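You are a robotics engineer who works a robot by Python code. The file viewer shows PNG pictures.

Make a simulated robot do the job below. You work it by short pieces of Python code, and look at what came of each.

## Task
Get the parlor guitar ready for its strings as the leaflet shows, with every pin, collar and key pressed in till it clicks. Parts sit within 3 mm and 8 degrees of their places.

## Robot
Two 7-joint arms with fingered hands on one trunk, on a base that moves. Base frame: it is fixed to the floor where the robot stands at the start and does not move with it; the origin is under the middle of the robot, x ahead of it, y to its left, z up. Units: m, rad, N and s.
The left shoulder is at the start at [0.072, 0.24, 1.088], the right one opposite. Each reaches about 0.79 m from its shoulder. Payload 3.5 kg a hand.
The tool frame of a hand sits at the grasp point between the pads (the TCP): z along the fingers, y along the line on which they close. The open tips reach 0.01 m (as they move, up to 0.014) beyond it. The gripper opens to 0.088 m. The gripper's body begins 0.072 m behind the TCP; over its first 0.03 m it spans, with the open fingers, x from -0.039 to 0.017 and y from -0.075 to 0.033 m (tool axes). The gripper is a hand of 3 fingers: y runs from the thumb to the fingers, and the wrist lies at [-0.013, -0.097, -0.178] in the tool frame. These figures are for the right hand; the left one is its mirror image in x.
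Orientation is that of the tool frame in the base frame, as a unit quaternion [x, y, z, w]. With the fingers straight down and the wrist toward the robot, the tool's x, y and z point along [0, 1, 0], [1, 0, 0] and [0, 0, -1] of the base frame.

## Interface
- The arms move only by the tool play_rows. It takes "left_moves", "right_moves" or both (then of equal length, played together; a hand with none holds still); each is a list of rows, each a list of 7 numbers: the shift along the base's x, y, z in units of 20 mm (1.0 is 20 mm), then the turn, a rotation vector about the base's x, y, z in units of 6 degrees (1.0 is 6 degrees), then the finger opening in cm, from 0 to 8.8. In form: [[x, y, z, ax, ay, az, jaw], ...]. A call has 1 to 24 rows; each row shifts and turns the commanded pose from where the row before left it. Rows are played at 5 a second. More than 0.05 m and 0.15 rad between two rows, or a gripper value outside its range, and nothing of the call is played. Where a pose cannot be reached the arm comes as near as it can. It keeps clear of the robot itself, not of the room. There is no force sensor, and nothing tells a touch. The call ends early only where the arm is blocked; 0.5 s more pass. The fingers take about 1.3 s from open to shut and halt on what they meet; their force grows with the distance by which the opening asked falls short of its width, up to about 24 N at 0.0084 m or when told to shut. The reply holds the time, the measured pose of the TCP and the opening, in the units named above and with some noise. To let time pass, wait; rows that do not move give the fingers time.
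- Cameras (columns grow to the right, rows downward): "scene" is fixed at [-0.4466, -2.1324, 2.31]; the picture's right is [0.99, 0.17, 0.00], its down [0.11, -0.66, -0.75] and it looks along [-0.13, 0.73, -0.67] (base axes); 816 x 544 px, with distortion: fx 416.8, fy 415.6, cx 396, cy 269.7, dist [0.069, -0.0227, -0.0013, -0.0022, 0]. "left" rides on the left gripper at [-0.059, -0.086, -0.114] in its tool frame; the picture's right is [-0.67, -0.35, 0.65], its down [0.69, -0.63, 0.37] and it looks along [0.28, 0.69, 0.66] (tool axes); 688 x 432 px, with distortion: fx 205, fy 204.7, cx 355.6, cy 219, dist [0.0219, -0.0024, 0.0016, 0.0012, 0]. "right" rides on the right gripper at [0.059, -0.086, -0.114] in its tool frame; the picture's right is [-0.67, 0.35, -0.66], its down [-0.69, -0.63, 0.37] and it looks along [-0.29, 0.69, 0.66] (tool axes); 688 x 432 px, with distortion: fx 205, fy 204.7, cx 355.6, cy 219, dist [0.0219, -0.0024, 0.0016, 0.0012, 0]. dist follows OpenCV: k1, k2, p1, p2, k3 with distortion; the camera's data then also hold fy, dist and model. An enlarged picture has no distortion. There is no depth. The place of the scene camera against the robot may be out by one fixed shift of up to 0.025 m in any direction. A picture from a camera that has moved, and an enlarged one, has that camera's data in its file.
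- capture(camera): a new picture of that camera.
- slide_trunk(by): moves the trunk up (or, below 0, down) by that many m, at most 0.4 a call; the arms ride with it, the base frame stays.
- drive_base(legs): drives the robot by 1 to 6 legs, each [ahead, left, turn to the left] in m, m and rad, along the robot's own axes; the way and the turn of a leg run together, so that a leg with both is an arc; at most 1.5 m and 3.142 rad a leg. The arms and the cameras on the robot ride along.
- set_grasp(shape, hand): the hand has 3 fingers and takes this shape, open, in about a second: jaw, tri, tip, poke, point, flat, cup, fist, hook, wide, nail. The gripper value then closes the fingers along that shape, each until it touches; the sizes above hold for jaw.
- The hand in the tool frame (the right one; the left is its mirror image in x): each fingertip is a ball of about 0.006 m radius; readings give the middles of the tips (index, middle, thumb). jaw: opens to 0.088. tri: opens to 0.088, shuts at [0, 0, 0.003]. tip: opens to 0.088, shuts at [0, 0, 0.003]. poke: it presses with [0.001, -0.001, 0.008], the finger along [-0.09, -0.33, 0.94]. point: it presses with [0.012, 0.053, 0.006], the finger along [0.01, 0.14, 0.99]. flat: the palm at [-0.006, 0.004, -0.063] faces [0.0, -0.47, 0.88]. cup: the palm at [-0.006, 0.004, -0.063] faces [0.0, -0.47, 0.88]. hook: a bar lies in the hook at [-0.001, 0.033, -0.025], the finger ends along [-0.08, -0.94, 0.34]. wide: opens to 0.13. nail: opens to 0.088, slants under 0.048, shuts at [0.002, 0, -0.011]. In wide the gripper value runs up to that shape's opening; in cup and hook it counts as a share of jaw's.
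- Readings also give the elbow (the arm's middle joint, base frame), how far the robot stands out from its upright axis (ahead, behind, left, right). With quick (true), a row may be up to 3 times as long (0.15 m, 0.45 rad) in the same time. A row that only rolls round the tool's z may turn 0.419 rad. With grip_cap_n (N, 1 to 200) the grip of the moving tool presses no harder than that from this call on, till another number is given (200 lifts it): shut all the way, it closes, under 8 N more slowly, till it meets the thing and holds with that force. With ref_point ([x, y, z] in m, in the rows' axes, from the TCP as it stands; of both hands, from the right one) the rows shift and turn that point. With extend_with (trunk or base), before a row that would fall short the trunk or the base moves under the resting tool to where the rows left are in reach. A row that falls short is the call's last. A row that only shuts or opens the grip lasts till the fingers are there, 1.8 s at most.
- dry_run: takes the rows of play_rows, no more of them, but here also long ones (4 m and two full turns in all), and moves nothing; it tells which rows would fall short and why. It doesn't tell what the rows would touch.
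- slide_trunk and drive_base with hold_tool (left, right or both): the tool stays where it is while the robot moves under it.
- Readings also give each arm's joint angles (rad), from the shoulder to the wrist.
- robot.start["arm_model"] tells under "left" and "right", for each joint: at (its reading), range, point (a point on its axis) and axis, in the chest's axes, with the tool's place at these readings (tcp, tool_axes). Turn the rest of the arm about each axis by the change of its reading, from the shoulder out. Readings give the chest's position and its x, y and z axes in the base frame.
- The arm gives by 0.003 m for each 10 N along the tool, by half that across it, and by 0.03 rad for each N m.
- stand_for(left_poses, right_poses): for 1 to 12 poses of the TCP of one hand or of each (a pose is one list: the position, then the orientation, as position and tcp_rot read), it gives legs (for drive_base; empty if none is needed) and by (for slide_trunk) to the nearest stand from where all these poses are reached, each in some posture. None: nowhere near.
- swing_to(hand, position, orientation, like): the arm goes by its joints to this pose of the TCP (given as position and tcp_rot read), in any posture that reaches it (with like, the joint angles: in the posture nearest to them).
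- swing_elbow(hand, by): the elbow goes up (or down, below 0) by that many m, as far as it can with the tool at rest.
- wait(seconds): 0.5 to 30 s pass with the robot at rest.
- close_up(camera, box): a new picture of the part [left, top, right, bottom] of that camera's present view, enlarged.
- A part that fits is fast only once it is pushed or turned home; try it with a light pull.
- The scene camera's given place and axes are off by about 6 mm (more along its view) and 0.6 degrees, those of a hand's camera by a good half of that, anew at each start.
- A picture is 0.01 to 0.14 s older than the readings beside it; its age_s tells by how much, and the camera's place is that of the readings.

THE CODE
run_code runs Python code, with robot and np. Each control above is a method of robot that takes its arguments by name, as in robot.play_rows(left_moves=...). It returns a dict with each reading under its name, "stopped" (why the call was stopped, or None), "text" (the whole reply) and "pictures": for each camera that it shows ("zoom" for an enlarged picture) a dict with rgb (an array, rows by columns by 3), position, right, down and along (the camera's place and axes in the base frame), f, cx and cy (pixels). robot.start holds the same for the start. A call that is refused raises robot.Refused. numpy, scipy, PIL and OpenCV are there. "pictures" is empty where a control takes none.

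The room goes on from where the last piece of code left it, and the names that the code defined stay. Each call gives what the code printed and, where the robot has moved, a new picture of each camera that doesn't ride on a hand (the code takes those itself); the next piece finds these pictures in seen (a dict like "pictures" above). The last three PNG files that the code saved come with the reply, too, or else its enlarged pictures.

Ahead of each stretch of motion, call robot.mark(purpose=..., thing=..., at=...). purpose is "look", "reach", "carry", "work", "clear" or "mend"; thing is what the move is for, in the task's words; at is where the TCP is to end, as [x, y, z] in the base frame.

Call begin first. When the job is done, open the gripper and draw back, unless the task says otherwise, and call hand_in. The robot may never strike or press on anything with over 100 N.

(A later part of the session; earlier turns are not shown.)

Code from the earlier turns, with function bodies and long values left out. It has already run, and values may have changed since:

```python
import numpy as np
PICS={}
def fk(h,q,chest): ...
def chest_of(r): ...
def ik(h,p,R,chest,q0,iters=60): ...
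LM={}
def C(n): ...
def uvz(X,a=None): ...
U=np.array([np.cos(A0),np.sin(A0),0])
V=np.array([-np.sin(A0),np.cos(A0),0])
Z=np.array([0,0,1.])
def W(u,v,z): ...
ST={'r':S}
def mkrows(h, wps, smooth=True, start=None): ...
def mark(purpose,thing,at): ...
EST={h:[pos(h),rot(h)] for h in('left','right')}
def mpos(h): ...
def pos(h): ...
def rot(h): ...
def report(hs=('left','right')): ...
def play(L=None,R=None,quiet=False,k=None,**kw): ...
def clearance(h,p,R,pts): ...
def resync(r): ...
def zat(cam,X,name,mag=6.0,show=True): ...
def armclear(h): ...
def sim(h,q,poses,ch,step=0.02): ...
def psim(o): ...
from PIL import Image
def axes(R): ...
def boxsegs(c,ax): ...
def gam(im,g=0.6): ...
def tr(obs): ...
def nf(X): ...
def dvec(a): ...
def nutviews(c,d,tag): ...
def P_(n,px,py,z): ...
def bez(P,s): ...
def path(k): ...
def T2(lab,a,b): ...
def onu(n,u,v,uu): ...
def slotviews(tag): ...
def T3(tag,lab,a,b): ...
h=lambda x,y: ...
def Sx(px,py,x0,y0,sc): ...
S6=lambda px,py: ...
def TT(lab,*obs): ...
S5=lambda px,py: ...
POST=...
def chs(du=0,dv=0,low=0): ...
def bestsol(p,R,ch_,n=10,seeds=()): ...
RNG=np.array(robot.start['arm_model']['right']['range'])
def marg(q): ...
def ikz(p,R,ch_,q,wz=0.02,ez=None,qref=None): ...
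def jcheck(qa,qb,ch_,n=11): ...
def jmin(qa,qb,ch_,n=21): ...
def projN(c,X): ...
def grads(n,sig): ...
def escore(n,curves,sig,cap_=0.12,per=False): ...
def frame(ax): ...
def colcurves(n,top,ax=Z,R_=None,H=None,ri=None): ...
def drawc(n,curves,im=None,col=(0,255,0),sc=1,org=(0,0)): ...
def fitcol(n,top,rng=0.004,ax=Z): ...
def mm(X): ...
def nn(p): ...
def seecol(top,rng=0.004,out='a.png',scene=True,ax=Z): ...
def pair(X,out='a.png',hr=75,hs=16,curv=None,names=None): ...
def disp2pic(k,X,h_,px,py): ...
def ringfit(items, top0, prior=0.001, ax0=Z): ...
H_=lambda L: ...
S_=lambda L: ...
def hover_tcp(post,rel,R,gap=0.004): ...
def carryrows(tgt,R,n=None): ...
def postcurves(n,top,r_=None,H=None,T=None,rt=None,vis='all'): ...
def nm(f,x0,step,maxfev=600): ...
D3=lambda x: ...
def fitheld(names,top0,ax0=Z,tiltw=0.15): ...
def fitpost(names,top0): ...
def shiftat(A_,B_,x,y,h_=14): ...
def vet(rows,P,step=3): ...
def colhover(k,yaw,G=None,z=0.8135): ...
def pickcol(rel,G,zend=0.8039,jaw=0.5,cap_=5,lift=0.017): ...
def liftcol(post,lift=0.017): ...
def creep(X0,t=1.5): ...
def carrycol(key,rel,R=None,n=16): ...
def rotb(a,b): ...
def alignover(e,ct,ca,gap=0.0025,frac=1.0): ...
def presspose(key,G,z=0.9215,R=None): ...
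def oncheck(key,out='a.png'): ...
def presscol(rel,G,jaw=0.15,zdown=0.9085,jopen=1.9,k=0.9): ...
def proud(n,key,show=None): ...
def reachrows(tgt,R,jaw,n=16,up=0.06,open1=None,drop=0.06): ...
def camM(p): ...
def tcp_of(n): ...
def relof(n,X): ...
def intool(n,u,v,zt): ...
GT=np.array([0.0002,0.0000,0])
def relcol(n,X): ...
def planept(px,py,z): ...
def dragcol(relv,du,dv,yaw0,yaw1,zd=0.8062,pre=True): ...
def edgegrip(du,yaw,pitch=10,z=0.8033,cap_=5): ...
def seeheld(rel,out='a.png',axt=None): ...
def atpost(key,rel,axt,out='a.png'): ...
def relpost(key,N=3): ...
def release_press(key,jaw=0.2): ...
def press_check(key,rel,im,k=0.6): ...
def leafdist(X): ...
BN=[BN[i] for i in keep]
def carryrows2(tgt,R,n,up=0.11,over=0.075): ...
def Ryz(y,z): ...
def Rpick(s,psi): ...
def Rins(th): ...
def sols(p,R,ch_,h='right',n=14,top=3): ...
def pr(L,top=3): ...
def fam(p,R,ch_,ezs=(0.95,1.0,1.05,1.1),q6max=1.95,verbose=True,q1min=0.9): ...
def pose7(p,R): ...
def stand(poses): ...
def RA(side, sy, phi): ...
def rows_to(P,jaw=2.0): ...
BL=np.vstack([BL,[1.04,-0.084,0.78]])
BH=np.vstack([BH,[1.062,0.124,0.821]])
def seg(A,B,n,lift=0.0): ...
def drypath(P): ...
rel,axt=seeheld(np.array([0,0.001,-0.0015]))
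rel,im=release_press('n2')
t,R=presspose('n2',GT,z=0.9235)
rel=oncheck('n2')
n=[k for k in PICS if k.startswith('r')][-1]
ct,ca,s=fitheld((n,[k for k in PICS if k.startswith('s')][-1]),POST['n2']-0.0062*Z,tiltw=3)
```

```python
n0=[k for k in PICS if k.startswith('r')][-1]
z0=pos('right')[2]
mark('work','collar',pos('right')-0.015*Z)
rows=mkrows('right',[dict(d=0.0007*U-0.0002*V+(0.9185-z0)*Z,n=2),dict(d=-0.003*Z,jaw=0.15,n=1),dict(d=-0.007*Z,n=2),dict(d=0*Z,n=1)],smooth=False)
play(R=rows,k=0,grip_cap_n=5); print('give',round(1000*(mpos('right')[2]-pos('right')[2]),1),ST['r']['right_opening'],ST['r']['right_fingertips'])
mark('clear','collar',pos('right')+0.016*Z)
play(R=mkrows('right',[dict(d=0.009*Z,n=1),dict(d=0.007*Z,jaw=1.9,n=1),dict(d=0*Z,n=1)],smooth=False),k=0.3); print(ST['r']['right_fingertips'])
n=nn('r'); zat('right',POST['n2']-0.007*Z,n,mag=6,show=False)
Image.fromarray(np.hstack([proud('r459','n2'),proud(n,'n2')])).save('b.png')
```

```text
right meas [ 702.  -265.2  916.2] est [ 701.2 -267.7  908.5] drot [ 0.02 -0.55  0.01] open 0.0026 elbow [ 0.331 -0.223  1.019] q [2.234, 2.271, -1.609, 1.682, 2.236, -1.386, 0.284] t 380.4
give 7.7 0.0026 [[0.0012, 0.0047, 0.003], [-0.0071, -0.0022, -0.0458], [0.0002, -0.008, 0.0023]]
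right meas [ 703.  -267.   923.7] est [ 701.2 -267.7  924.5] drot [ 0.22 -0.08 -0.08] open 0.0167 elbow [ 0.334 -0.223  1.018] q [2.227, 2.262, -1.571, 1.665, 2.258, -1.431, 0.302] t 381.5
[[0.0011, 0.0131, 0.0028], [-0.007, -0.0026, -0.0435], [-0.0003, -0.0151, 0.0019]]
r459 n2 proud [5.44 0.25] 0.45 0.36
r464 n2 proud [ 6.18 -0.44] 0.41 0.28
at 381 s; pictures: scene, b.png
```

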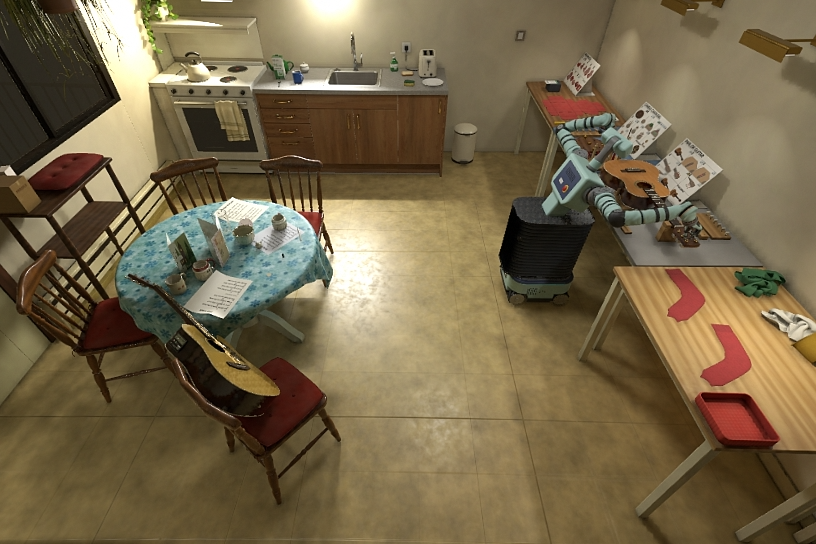

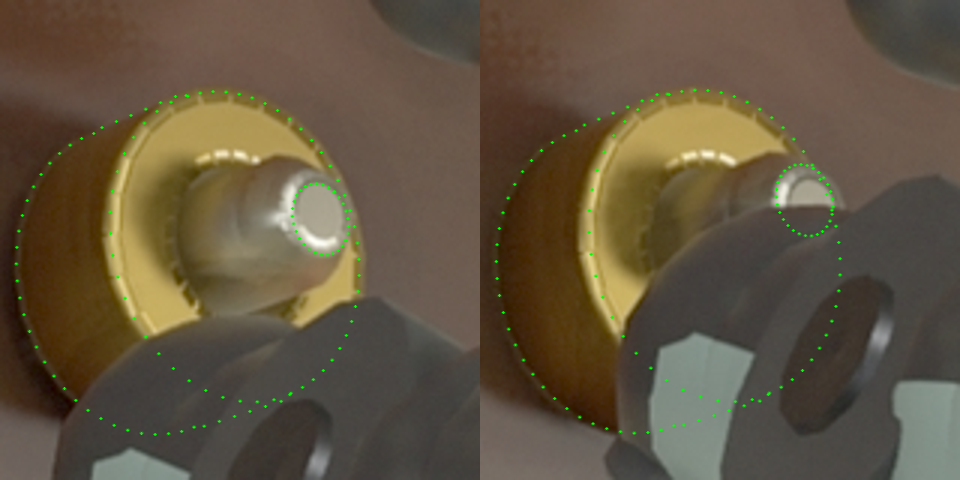

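```python
ch=chest_of(ST['r'])
HOLE={'n0':W(0.6836,-0.185,0.8787),'n1':W(0.6834,-0.226,0.8786),'n2':W(0.6831,-0.267,0.8786)}
def family(p,R,q0,ch_,ezs):
    out=[]
    for ez in ezs:
        q,e,o=ikz(p,R,ch_,np.array(q0,float),ez=ez)
        cl,wn=clearance('right',o[0],o[1],o[2]); mg=np.minimum(q-RNG[:,0],RNG[:,1]-q).min()
        if e<1e-3: out.append((cl,wn,mg,q,uvz(o[2][3])))
    return out
for th in (35,45):
  for k in ('n0','n2'):
    print('near',th,k); pr(family(HOLE[k]-0.042*U,Rins(th),[1.94,2.44,-1.87,1.64,-0.79,1.47,-2.02],ch,(1.0,1.03,1.06)),9)
for psi in (35,45):
  for k in (0,2):
    print('pick',psi,k); pr(family(LM['key%d'%k],Rpick(1,psi),[1.99,1.05,-1.71,1.14,-0.67,0.47,1.09],ch,(0.99,1.01,1.03)),9)
```

```text
near 35 n0
   none
near 35 n2
   clr   25 knuckle/wood mg 0.01 q [ 2.1   2.55 -1.91  1.65 -0.9   1.34 -1.73] el [ 0.25 -0.2   1.  ]
   clr   25 knuckle/wood mg 0.05 q [ 1.91  2.52 -1.86  1.66 -0.71  1.28 -1.83] el [ 0.26 -0.2   1.03]
   clr   25 knuckle/wood mg 0.08 q [ 1.68  2.49 -1.8   1.66 -0.5   1.23 -1.96] el [ 0.27 -0.19  1.06]
near 45 n0
   clr   55 knuckle/table mg 0.01 q [ 1.92  2.56 -1.82  1.89 -0.76  1.25 -1.79] el [ 0.25 -0.19  1.03]
   clr   55 knuckle/table mg 0.01 q [ 1.91  2.55 -1.81  1.89 -0.75  1.24 -1.79] el [ 0.25 -0.19  1.03]
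   clr   55 knuckle/table mg 0.04 q [ 1.71  2.53 -1.74  1.9  -0.57  1.19 -1.91] el [ 0.26 -0.19  1.06]
near 45 n2
   clr   19 knuckle/wood mg 0.11 q [ 2.15  2.45 -1.95  1.5  -0.95  1.57 -1.97] el [ 0.28 -0.21  1.  ]
   clr   19 knuckle/wood mg 0.15 q [ 1.91  2.41 -1.89  1.5  -0.75  1.51 -2.06] el [ 0.29 -0.21  1.03]
   clr   19 knuckle/wood mg 0.18 q [ 1.63  2.38 -1.79  1.51 -0.54  1.47 -2.19] el [ 0.3  -0.2   1.06]
pick 35 0
   clr   26 thumb/keys   mg 0.54 q [ 2.05  0.77 -1.85  0.57 -0.61  1.03  0.95] el [ 0.68 -0.    0.99]
   clr   26 thumb/keys   mg 0.18 q [ 2.17  0.7  -2.39  0.57 -0.01  1.03  0.76] el [0.68 0.02 1.01]
   clr   26 thumb/keys   mg 0.01 q [ 2.2   0.67 -2.55  0.56  0.18  1.05  0.7 ] el [0.68 0.03 1.01]
pick 35 2
   clr    7 upper/neck   mg 0.19 q [ 1.98  0.74 -1.97  0.22 -0.5   1.35  0.66] el [0.68 0.   0.96]
   clr   10 upper/neck   mg 0.21 q [ 2.02  0.72 -2.31  0.24 -0.15  1.34  0.62] el [0.68 0.   0.97]
   clr   12 upper/neck   mg 0.17 q [ 2.03  0.72 -2.39  0.25 -0.06  1.34  0.6 ] el [0.68 0.   0.97]
pick 45 0
   clr   25 thumb/keys   mg 0.86 q [ 1.99  0.93 -1.69  0.9  -0.7   0.7   1.04] el [ 0.66 -0.05  0.99]
   clr   25 thumb/keys   mg 0.62 q [ 2.1   0.91 -1.95  0.89 -0.36  0.66  0.88] el [ 0.66 -0.04  1.01]
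   clr   25 thumb/keys   mg 0.32 q [ 2.21  0.85 -2.25  0.89  0.06  0.66  0.66] el [ 0.66 -0.02  1.03]
pick 45 2
   clr   25 thumb/keys   mg 0.74 q [ 1.98  1.01 -1.78  0.77 -0.5   0.87  0.74] el [ 0.65 -0.07  0.99]
   clr   25 thumb/keys   mg 0.44 q [ 2.1   0.97 -2.12  0.77 -0.12  0.86  0.58] el [ 0.65 -0.06  1.01]
   clr   25 thumb/keys   mg 0.07 q [ 2.2   0.88 -2.49  0.76  0.3   0.91  0.39] el [ 0.66 -0.03  1.03]
at 381 s; pictures: none, as the robot has not moved
```

```python
X,e=tr([('s411',1308/2,988/2),('r412',380,179)]); print('side table far corner',mm(X),e)
PSI=50
RP=Rpick(1,PSI); print(axes(RP))
hov=LM['key0']+0.055*Z-0.02*U
L=family(hov,RP,[1.99,1.05,-1.71,1.14,-0.67,0.47,1.09],ch,(1.01,1.03,1.045)); pr(L,9)
q0=np.array(ST['r']['right_joint angles'])
qs,e=ik('right',pos('right')+0.07*Z,rot('right').as_matrix(),ch,q0); print(np.round(qs,2))
for s in np.linspace(0,1,11):
    q=qs+(L[1][3]-qs)*s; o=fk('right',q,ch); print(round(s,1),mm(o[0]),np.round(uvz(o[1][:,2]),2),clearance('right',o[0],o[1],o[2]))
```

```text
side table far corner [1111.8 -328.4  776.1] [np.float64(0.34), np.float64(0.34)]
[[-0.643 -0.    -0.766]
 [ 0.     1.    -0.   ]
 [ 0.766 -0.    -0.643]]
   clr   52 fore/neck    mg 0.95 q [ 2.02  1.08 -1.56  1.15 -0.97  0.62  1.28] el [ 0.64 -0.08  1.01]
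   clr   53 knuckle/leaf mg 0.80 q [ 2.13  1.08 -1.77  1.15 -0.71  0.56  1.16] el [ 0.64 -0.08  1.03]
   clr   53 knuckle/leaf mg 0.64 q [ 2.21  1.06 -1.93  1.15 -0.48  0.52  1.03] el [ 0.64 -0.07  1.04]
[ 2.23  2.16 -1.37  1.52  2.36 -1.71  0.42]
0.0 [ 701.7 -267.4  994.2] [ 0.  0. -1.] (np.float64(0.1113057442147433), 'thumb/head')
0.1 [ 763.4 -286.2  997.7] [ 0.1  -0.12 -0.99] (np.float64(0.11110689216183779), 'thumb/head')
0.2 [ 824.4 -296.7 1010. ] [ 0.22 -0.26 -0.94] (np.float64(0.11871878618924521), 'thumb/head')
0.3 [ 883.8 -291.4 1029.6] [ 0.37 -0.39 -0.84] (np.float64(0.1322237494319297), 'cam/head')
0.4 [ 940.1 -264.8 1050.8] [ 0.52 -0.48 -0.71] (np.float64(0.12778587687010368), 'cam/head')
0.5 [ 989.9 -214.8 1065.6] [ 0.67 -0.48 -0.56] (np.float64(0.11788484391119237), 'fore/head')
0.6 [1029.  -145.2 1065.3] [ 0.8  -0.4  -0.44] (np.float64(0.10564929552738538), 'fore/head')
0.7 [1053.4  -64.7 1044. ] [ 0.88 -0.26 -0.39] (np.float64(0.09218549588355131), 'knuckle/wall')
0.8 [1060.8   14.2 1000.5] [ 0.9  -0.11 -0.41] (np.float64(0.08526647384475554), 'fore/head')
0.9 [1052.3   78.8  939.5] [ 0.86 -0.01 -0.51] (np.float64(0.07730028444753549), 'fore/neck')
1.0 [1032.   120.2  870.3] [ 0.77 -0.   -0.64] (np.float64(0.05257950543958244), 'knuckle/leaf')
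at 381 s; pictures: none, as the robot has not moved
```

```python
i=BN.index('wood'); BH[i][2]=0.80
i=BN.index('wall'); BL[i][0]=1.113
names=[k for k in PICS if k.startswith('r') and k[1:].isdigit() and 438<int(k[1:])<450]
for k in names:
    print(k,mm(tcp_of(k)[0]),np.round(projN(C(k),LM['key0'])))
```

```text
r440 [1059.   101.5  830.6] [267. 152.]
r443 [1059.7  101.4  810.6] [265. 129.]
r445 [981.  101.8 808.6] [ 463. -222.]
r447 [978.9 101.6 803.8] [ 437. -191.]
r449 [979.1 103.2 803.8] [ 438. -200.]
at 381 s; pictures: none, as the robot has not moved
```

```python
KD=dict(w=0.022,t=0.007,h=0.014,r=0.002,nr=0.004,nl=0.010,pr=0.0028,pl=0.012)
def boxsil(n,c,M,half,r,N=64):
    o=np.array(C(n)['position']); d=c-o; d/=np.linalg.norm(d); e1,e2=frame(d)
    a=np.linspace(0,2*np.pi,181)[:-1]; D=np.cos(a)[:,None]*e1+np.sin(a)[:,None]*e2
    hh=np.array(half)-r; cs=np.array([[i,j,k] for i in(-1,1) for j in(-1,1) for k in(-1,1)])*hh@M.T+c
    pc=(cs-o)/((cs-o)@d)[:,None]
    P=cs[np.argmax(D@pc.T,axis=1)]+r*D; P=np.vstack([P,P[:1]])
    q=(P-o)/((P-o)@d)[:,None]; L=np.r_[0,np.cumsum(np.linalg.norm(np.diff(q,axis=0),axis=1))]; s=np.linspace(0,L[-1],N)
    return np.stack([np.interp(s,L,P[:,i]) for i in range(3)],1)
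def cylsil(n,p0,a,r,l0,l1,N=10):
    o=np.array(C(n)['position']); s=np.cross(a,p0-o); s/=np.linalg.norm(s); ls=np.linspace(l0,l1,N)[:,None]
    return [p0+ls*a+r*s,p0+ls*a-r*s]
def arc(n,p,a,r,far=True,N=14,span=0.5):
    e1,e2=frame(a); d=np.array(C(n)['position'])-p; a0=np.arctan2(d@e2,d@e1)+(np.pi if far else 0)
    t=a0+np.linspace(-span*np.pi,span*np.pi,N); return p+r*(np.cos(t)[:,None]*e1+np.sin(t)[:,None]*e2)
def keyM(w,a):
    a=a/np.linalg.norm(a); w=w-(w@a)*a; w/=np.linalg.norm(w); return np.c_[w,np.cross(a,w),a]
def keytray(n,c,M,D=None):
    D=KD if D is None else D
    a=M[:,2]
    return [(boxsil(n,c,M,[D['w']/2,D['t']/2,D['h']/2],D['r']),1),(arc(n,c+(D['h']/2+D['nl'])*a,a,D['nr'],far=False,span=0.45),1)]
def show(n,X,curves,half=110,sc=3,g=0.7):
    uv=projN(C(n),X); a,b=int(uv[0])-half,int(uv[1])-half
    im=np.array(Image.fromarray(gam(PICS[n]['rgb'],g)).crop((a,b,a+2*half,b+2*half)).resize((int(2*half*sc),)*2,Image.BICUBIC))
    return drawc(n,curves,im,sc=sc,org=(a,b))
def fk0(x,n):
    D=dict(KD,w=0.022+x[0]*1e-3,t=0.007+x[1]*1e-3,h=0.014+x[2]*1e-3,r=0.002+x[3]*1e-3,nr=0.004+x[4]*1e-3,nl=0.010+x[5]*1e-3)
    off=x[7:10] if n=='r440' else x[10:13]
    return keytray(n,W(1.051,0.120,0.814)+D3(off),keyM(np.cos(x[6]*.05)*U+np.sin(x[6]*.05)*V,-Z),D),D
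x=np.zeros(13)
for n,sl in (('r440',slice(7,10)),('r443',slice(10,13))):
    def g(y):
        xx=x.copy(); xx[sl]=[y[0],y[1],0]; return -escore(n,fk0(xx,n)[0],3.5,0.2)
    st=min((g([a,b]),a,b) for a in np.arange(-3,3.1,1) for b in np.arange(-3,3.1,1)); y,s=nm(g,st[1:],[.5,.5]); x[sl]=[y[0],y[1],0]
for sg in (2.5,1.3):
    f=lambda x:-(escore('r440',fk0(x,'r440')[0],sg,0.2)+escore('r443',fk0(x,'r443')[0],sg,0.2))+0.02*(x[9]**2+x[12]**2)
    x,s=nm(f,x,[.4]*13,maxfev=2500)
print(np.round(x,2),s,fk0(x,'r440')[1])
Image.fromarray(np.hstack([show(n,W(1.051,0.12,0.81),fk0(x,n)[0]) for n in ('r440','r443')])).save('a.png')
```

```text
[-2.41  0.79  1.1   1.71 -0.01 -1.67 -0.3  -0.48  0.69  0.15 -0.17  2.29  0.04] 1.600943554567534 {'w': np.float64(0.019592148818036427), 't': np.float64(0.007794337879325101), 'h': np.float64(0.015103536308220443), 'r': np.float64(0.0037130003289838906), 'nr': np.float64(0.003989499397796272), 'nl': np.float64(0.00833071129319355), 'pr': 0.0028, 'pl': 0.012}
at 381 s; pictures: a.png
```

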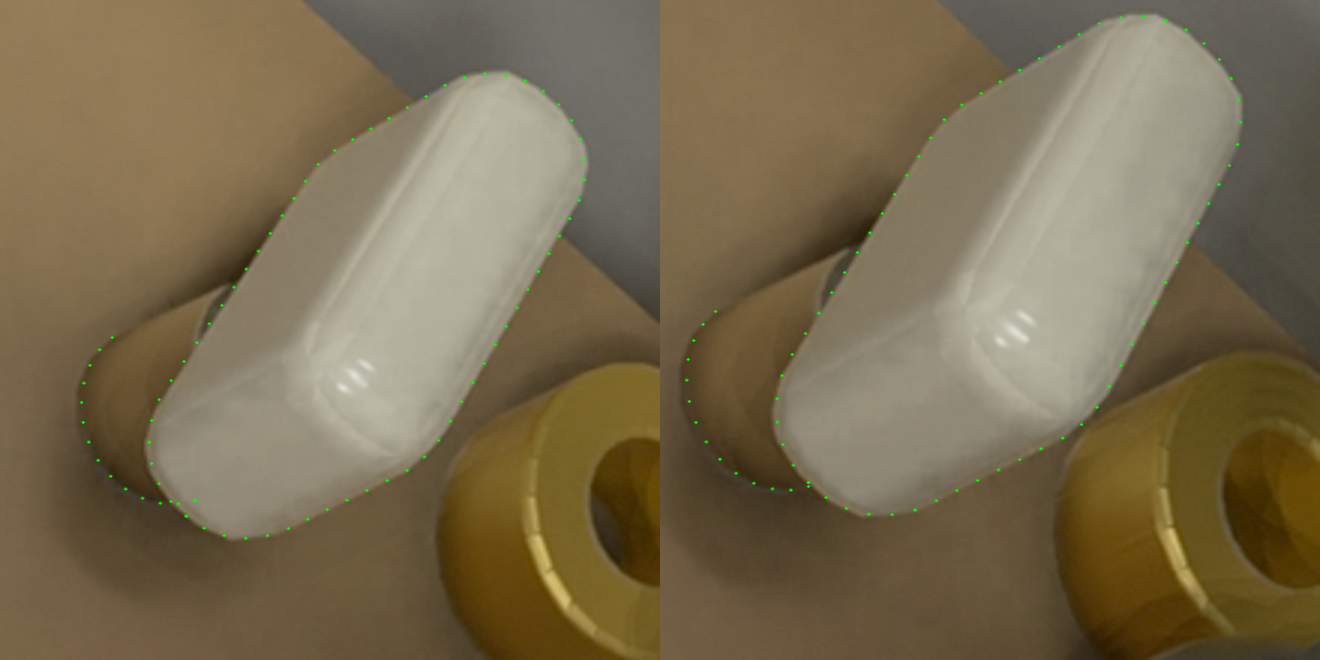

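```python
KD.update(w=0.0195,t=0.0076,h=0.015,r=0.0036,nr=0.004,nl=0.0085)
KEY={k:W(1.0505,0.1206-0.040*k,0.8135) for k in range(6)}
hov=KEY[0]+0.055*Z-0.02*U
L=family(hov,RP,[2.13,1.08,-1.77,1.15,-0.71,0.56,1.16],ch,(1.035,)); pr(L); qlike=L[0][3]
mark('reach','key',hov)
play(R=mkrows('right',[dict(d=0.02*Z,n=1,jaw=2.3),dict(d=0.045*Z+0.01*U,n=2)],smooth=False),k=0.5)
nc=nn('r'); zat('right',POST['n2']-0.007*Z,nc,mag=6,show=False); im=proud(nc,'n2')
Image.fromarray(np.hstack([im,np.array(Image.fromarray(gam(PICS[nc]['rgb'],0.7)).resize((764,480)))])).save('b.png')
```

```text
clr   52 knuckle/leaf mg 0.74 q [ 2.15  1.08 -1.82  1.16 -0.63  0.53  1.13] el [ 0.64 -0.08  1.03]
right meas [ 712.5 -269.   988.8] est [ 711.7 -267.5  989.3] drot [ 0.08  0.03 -0.06] open 0.024 elbow [ 0.366 -0.224  1.036] q [2.21, 2.149, -1.372, 1.499, 2.353, -1.676, 0.398] t 382.5
r465 n2 proud [ 6.53 -0.31] 0.73 0.41
at 383 s; pictures: scene, b.png
```

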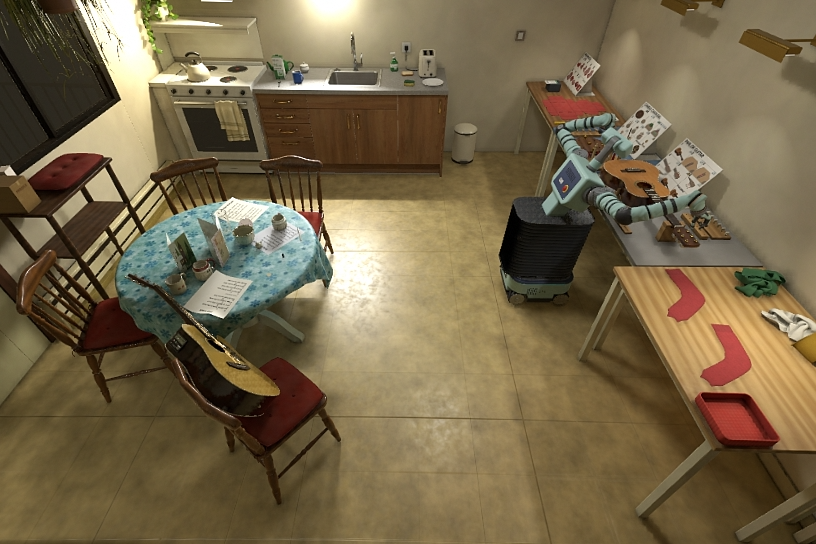

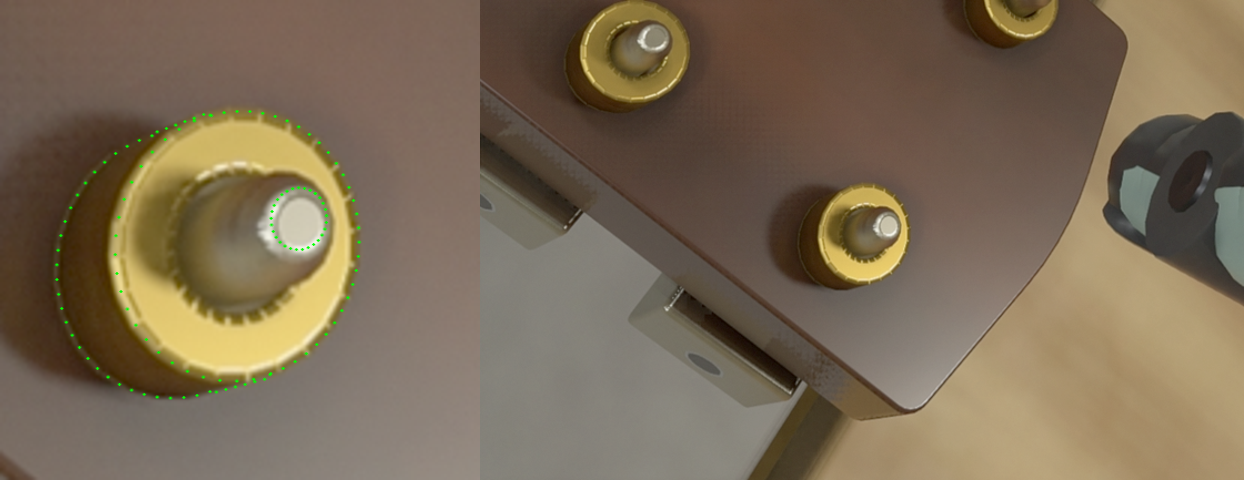

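```python
ims=[]
for key in ('n0','n1','n2','f0','f1','f2'):
    n=nn('r')
    try:
        zat('right',POST[key]-0.007*Z,n,mag=6,show=False); ims.append(proud(n,key))
    except Exception as ex: print(key,ex); ims.append(np.zeros((480,480,3),np.uint8))
Image.fromarray(np.vstack([np.hstack(ims[:3]),np.hstack(ims[3:])])).save('b.png')
def ringc(X,a,r,N=32):
    e1,e2=frame(a); t=np.linspace(0,2*np.pi,N); return X+r*(np.cos(t)[:,None]*e1+np.sin(t)[:,None]*e2)
HP={}
ims=[]
for key in ('n0','n1','n2'):
    n=nn('r'); zat('right',HOLE[key],n,mag=6,show=False); m=nn('s'); zat('scene',HOLE[key],m,show=False); HP[key]=(n,m)
    ims.append(np.vstack([show(n,HOLE[key],[(ringc(HOLE[key],U,0.003),1)],half=60,sc=4),show(m,HOLE[key],[(ringc(HOLE[key],U,0.003),1)],half=20,sc=12)]))
Image.fromarray(np.hstack(ims)).save('a.png'); print(HP)
```

```text
r466 n0 proud [ 5.76 -0.38] 0.76 0.41
r467 n1 proud [6.99 0.28] 0.75 0.43
r468 n2 proud [ 6.36 -0.53] 0.75 0.43
r469 f0 proud [6.76 0.37] 0.74 0.37
r470 f1 proud [6.9  0.28] 0.74 0.41
r471 f2 proud [7.02 0.07] 0.72 0.39
{'n0': ('r472', 's473'), 'n1': ('r474', 's475'), 'n2': ('r476', 's477')}
at 383 s; pictures: b.png, a.png
```

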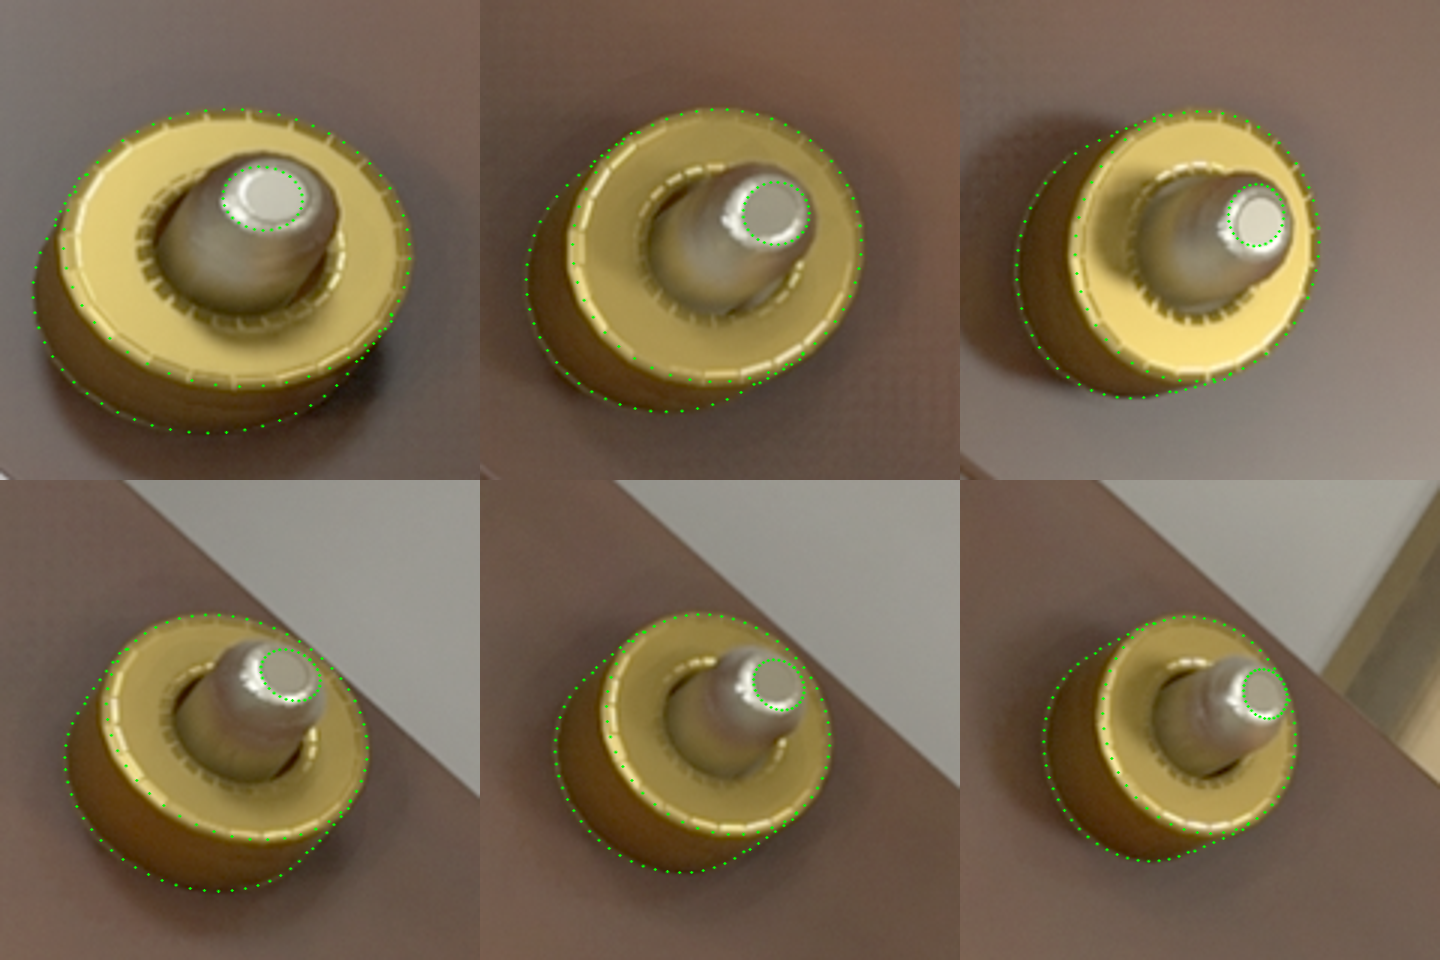

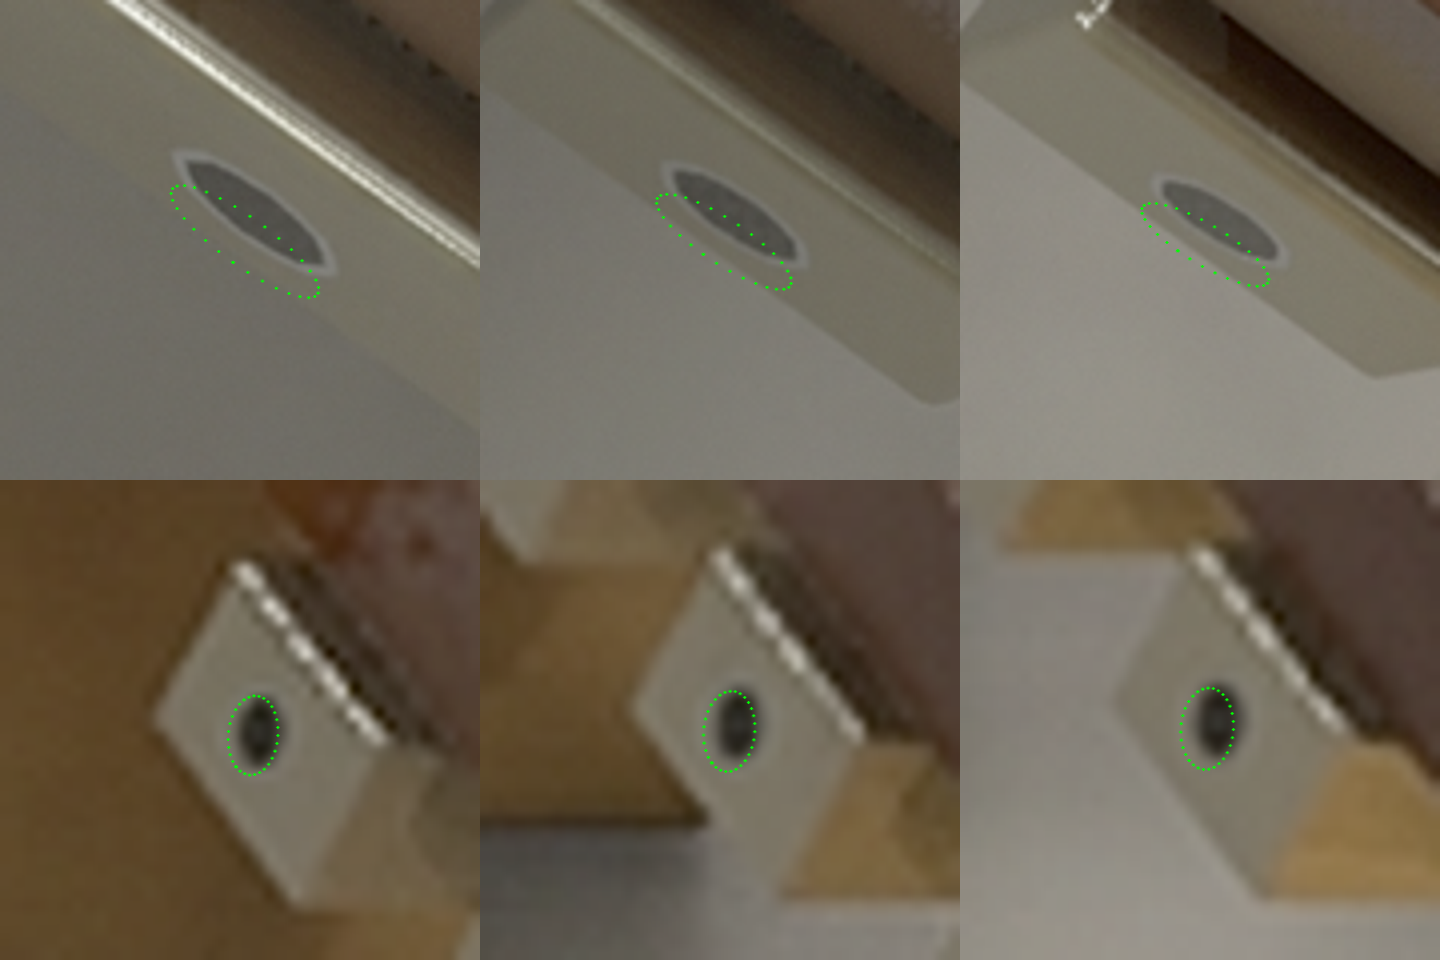

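```python
def fithole(n,X,a=U,rng_=3,sg=1.2,r=0.0026):
    # returns the picture place of the hole's centre
    uv=projN(C(n),X); o=np.array(C(n)['position']); d=X-o; d/=np.linalg.norm(d); e1,e2=frame(d)
    f=lambda y,s:-escore(n,[(ringc(X+1e-3*(y[0]*e1+y[1]*e2),a,r),1)],s,0.5)
    g=np.arange(-rng_,rng_+.01,0.3); st=min((f([i,j],sg),i,j) for i in g for j in g)
    y,s=nm(lambda y:f(y,sg),st[1:],[.15,.15]); Y=X+1e-3*(y[0]*e1+y[1]*e2); return projN(C(n),Y),Y,s
for key,(n,m) in HP.items():
    a,_,s1=fithole(n,HOLE[key]); b,_,s2=fithole(m,HOLE[key],sg=0.8,rng_=1.8)
    X,e=tr([(n,*a),(m,*b)]); print(key,mm(X),e,round(s1,2),round(s2,2))
print(mm(tcp_of('r472')[0]),mm(mpos('right')),mm(pos('right')))
qa=np.array(ST['r']['right_joint angles']); print(jmin(qa,qlike,chest_of(ST['r'])))
r=robot.swing_to(hand='right',position=list(map(float,hov)),orientation=list(map(float,RP.as_quat())),like=list(map(float,qlike)))
print(r['stopped']); resync(r); report(['right']); print(armclear('right'))
```

```text
n0 [ 684.6 -184.4  878.5] [np.float64(0.04), np.float64(0.04)] 0.35 0.63
n1 [ 684.2 -225.6  879. ] [np.float64(0.04), np.float64(0.04)] 0.32 0.6
n2 [ 683.9 -266.8  879.1] [np.float64(0.07), np.float64(0.07)] 0.3 0.62
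[ 712.1 -266.4  988.8] [ 712.5 -269.   988.8] [ 712.1 -268.2  989. ]
(52, 868)
None
right meas [1032.2  120.2  868.5] est [1032.2  120.2  868.5] drot [0. 0. 0.] open 0.0241 elbow [ 0.633 -0.08   1.039] q [2.159, 1.094, -1.824, 1.183, -0.644, 0.524, 1.143] t 386.3
(np.float64(0.05385973983852298), 'knuckle/leaf')
at 386 s; pictures: scene
```

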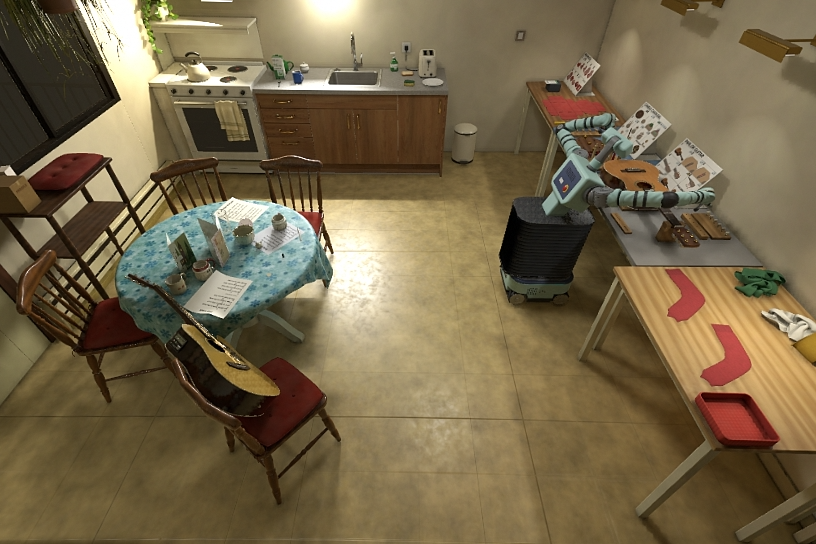

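```python
EST['right']=[0.5*(hov+mpos('right')),RP]
HOLE={'n0':W(0.6843,-0.1849,0.8788),'n1':W(0.6840,-0.2260,0.8788),'n2':W(0.6837,-0.2671,0.8788)}
def fitkeytray(n,c0,m=None,rng_=3):
    M=keyM(U,-Z)
    o=np.array(C(n)['position']); d=c0-o; d/=np.linalg.norm(d); e1,e2=frame(d)
    def cv(y,k): 
        c=c0+1e-3*(y[0]*e1+y[1]*e2+y[2]*d); Mk=keyM(np.cos(y[3]*.05)*U+np.sin(y[3]*.05)*V,-Z); return keytray(k,c,Mk),c,Mk
    f=lambda y,sg:-(escore(n,cv(y,n)[0],sg,0.2)+(0.5*escore(m,cv(y,m)[0],1.0,0.3) if m else 0))+0.001*y[2]**2+0.003*y[3]**2
    g=np.arange(-rng_,rng_+.1,1); st=min((f([a,b,0,0],3.5),a,b) for a in g for b in g)
    y=np.array([st[1],st[2],0,0.])
    for sg in (2.5,1.3): y,s=nm(lambda y:f(y,sg),y,[.4,.4,.8,.4])
    return cv(y,n)[1],cv(y,n)[2],s
def seekey(c0,out='a.png'):
    n=nn('r'); zat('right',c0,n,mag=6,show=False); m=nn('s'); zat('scene',c0,m,show=False)
    c,M,s=fitkeytray(n,c0,m)
    Image.fromarray(np.hstack([show(n,c0,keytray(n,c,M),half=180,sc=2),show(m,c0,keytray(m,c,M),half=45,sc=8)])).save(out)
    print('key',mm(c),'yaw',round(np.degrees(np.arctan2(M[:,0]@V,M[:,0]@U)),1),'score',round(s,2),'tool',np.round(relof(n,c)*1000,1),'pic tcp',mm(tcp_of(n)[0]))
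    return c,M,n,m
c,M,n,m=seekey(KEY[0])
m2=nn('s'); zat('scene',W(0.95,0.05,0.88),m2,mag=6,show=False); Image.fromarray(gam(PICS[m2]['rgb'],0.8)).resize((1224,816),Image.LANCZOS).save('b.png')
```

```text
key [1050.2  121.2  814.5] yaw -0.1 score 0.8 tool [29.5 -0.7 49.6] pic tcp [1031.2  121.9  869. ]
at 386 s; pictures: a.png, b.png
```

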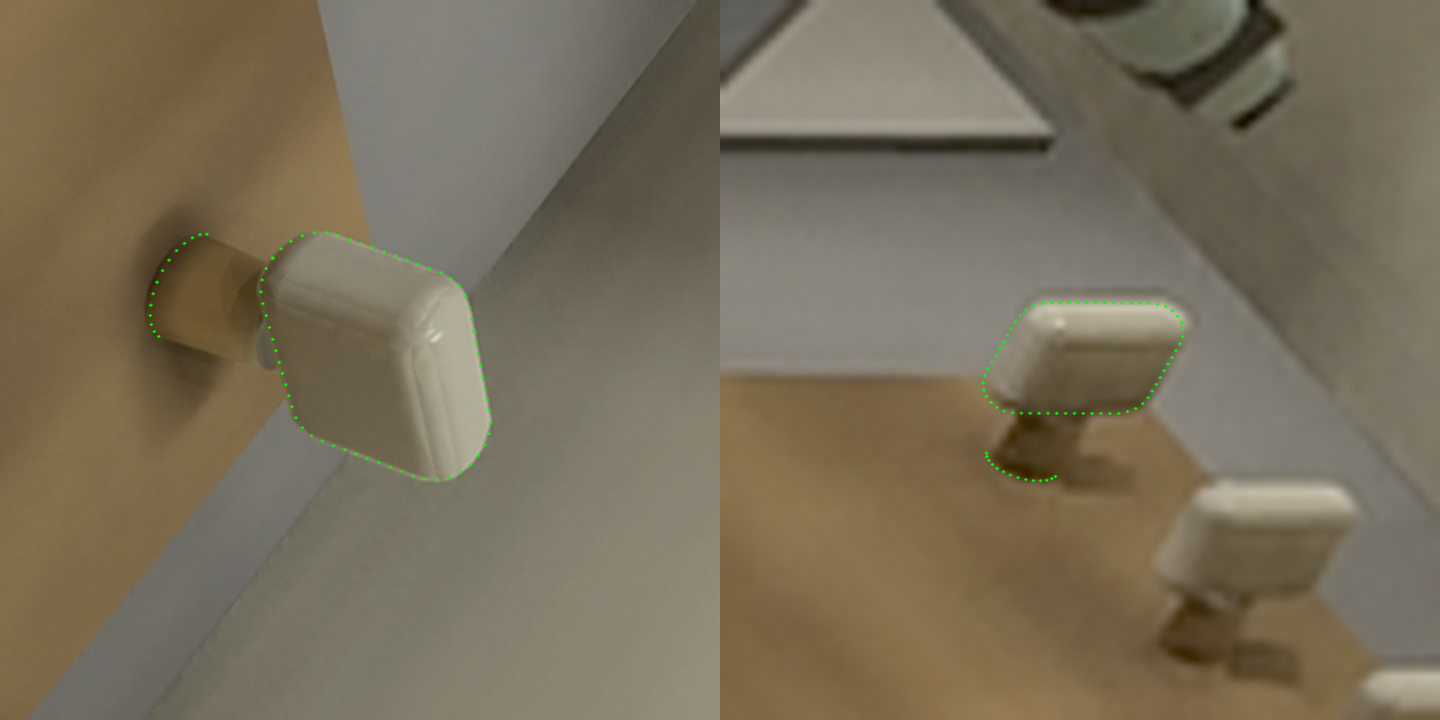

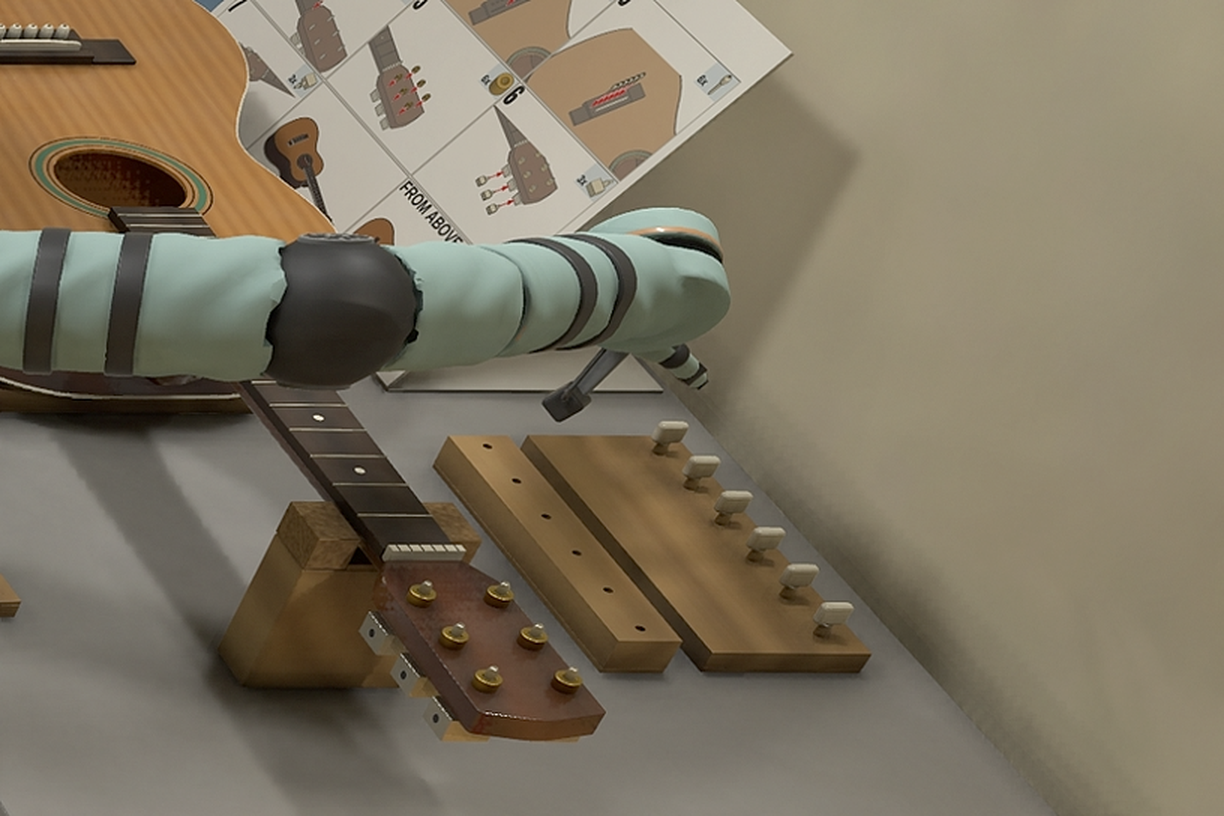

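```python
GK=np.array([0.0002,-0.0004,0.0027])
KEY={k:W(1.0503,0.1207-0.040*k,0.8142) for k in range(6)}
tk=KEY[0]-RP.apply(GK)
mark('reach','key',tk)
p0=pos('right'); P=[(bez([p0,p0+0.6*(tk-p0)*np.array([1,1,0.7]),tk],s),RP) for s in (0.25,0.55,0.8,0.94,1)]
psim(sim('right',np.array(ST['r']['right_joint angles']),P,chest_of(ST['r']))[-1:])
play(R=mkrows('right',[dict(p=p,R=R_,n=1,jaw=1.9) for p,R_ in P],smooth=False),k=0.2); print(armclear('right'),ST['r']['right_fingertips'])
c,M,n,m=seekey(KEY[0])
```

```text
err   0.0 clr   24 fore/neck      margin 0.83 minq6 0.52 q [ 2.    1.   -1.73  1.04 -0.6   0.52  1.01] elbow [ 0.65 -0.07  1.  ]
right meas [1048.9  120.8  815.8] est [1048.4  121.1  816.1] drot [ 0.03 -0.1  -0.12] open 0.0178 elbow [ 0.646 -0.068  1.   ] q [2.007, 1.016, -1.733, 1.068, -0.609, 0.511, 1.025] t 387.6
(np.float64(0.02421656219053804), 'fore/neck') [[0.0018, 0.0147, 0.0043], [-0.0068, -0.0031, -0.0399], [0.0, -0.0161, 0.0027]]
key [1049.2  120.9  813.9] yaw 2.4 score 0.77 tool [ 0.6 -1.1  2.5] pic tcp [1047.7  122.   816. ]
at 388 s; pictures: scene, a.png
```

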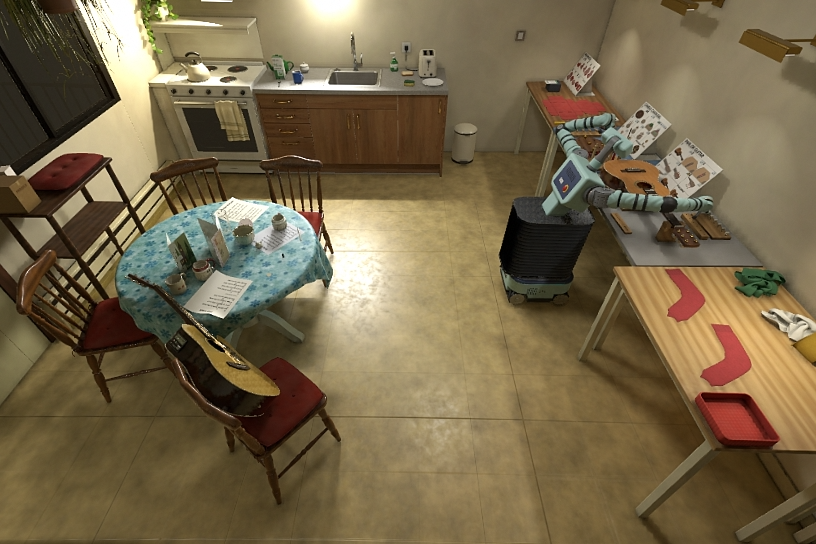

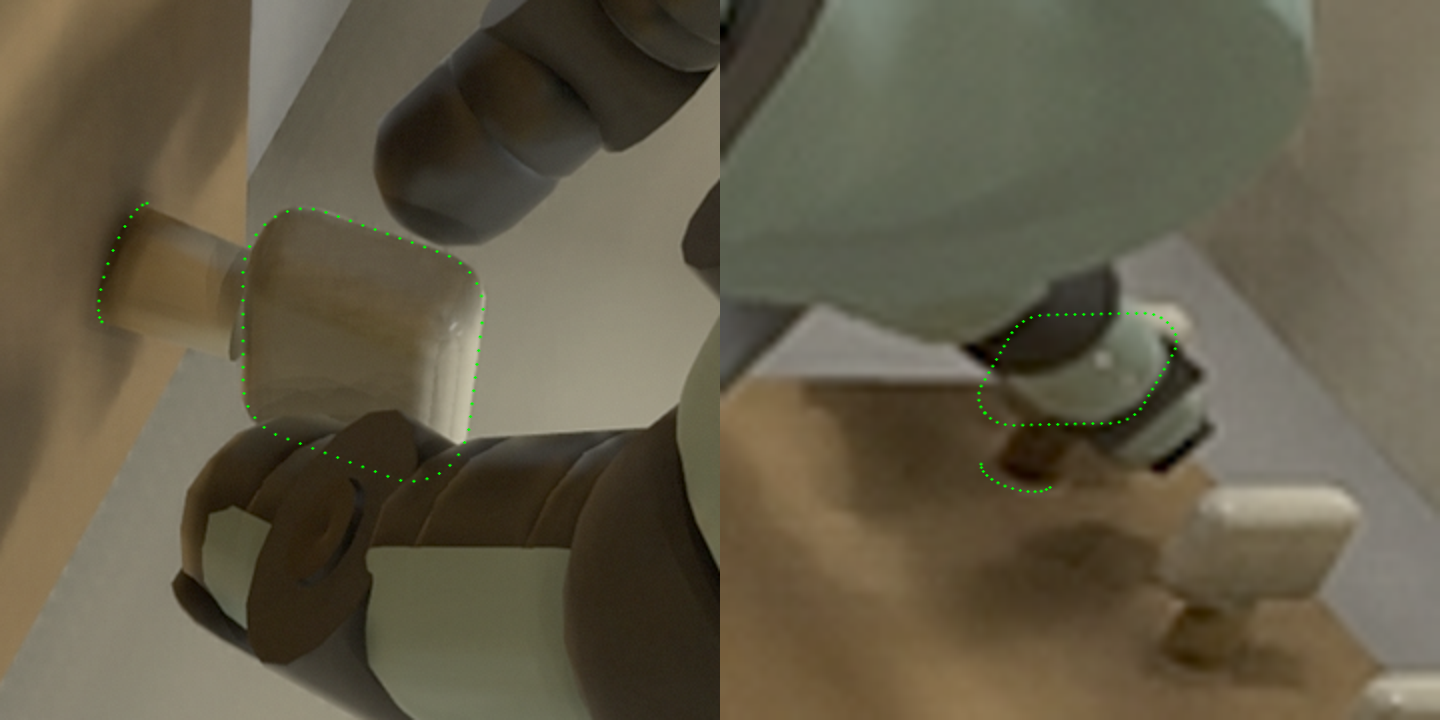

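```python
play(R=mkrows('right',[dict(d=0*Z,jaw=0.0,n=1),dict(d=0*Z,n=1)],smooth=False),k=0.1,grip_cap_n=7); print(ST['r']['right_fingertips'],ST['r']['right_opening'])
c1,M1,n,m=seekey(KEY[0],out='b.png')
mark('carry','key',HOLE['n0']-0.02*U)
play(R=mkrows('right',[dict(d=0.004*Z,n=1),dict(d=0.016*Z,n=2),dict(d=0.012*Z,n=1)],smooth=False),k=0.2); print(ST['r']['right_fingertips'],ST['r']['right_opening'])
Xk=KEY[0]+0.032*Z-0.012*Z
n=nn('r'); zat('right',Xk,n,mag=6,show=False); m=nn('s'); zat('scene',Xk,m,show=False); print(n,m)
Image.fromarray(np.hstack([show(n,Xk,[],half=200,sc=1.8),show(m,Xk,[],half=45,sc=8)])).save('a.png')
```

```text
right meas [1049.   121.2  816. ] est [1048.5  121.   816. ] drot [-0.13 -0.07 -0.04] open 0.0014 elbow [ 0.646 -0.068  1.   ] q [2.007, 1.016, -1.733, 1.07, -0.609, 0.511, 1.025] t 389.0
[[0.0006, 0.0051, 0.0042], [-0.0073, -0.0034, -0.0439], [0.0, -0.0106, 0.0025]] 0.0014
key [1047.7  119.3  814.9] yaw 1.2 score 0.77 tool [ 0.9 -3.1  0.8] pic tcp [1047.6  122.4  816.1]
right meas [1047.3  121.5  847.8] est [1048.5  121.1  848. ] drot [-0.12 -0.06 -0.04] open 0.0013 elbow [ 0.645 -0.068  1.018] q [2.08, 1.028, -1.765, 1.066, -0.632, 0.559, 1.065] t 390.2
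[[0.0006, 0.0051, 0.0042], [-0.0071, -0.0036, -0.0493], [0.0, -0.0106, 0.0025]] 0.0013
r485 s486
at 390 s; pictures: scene, b.png, a.png
```

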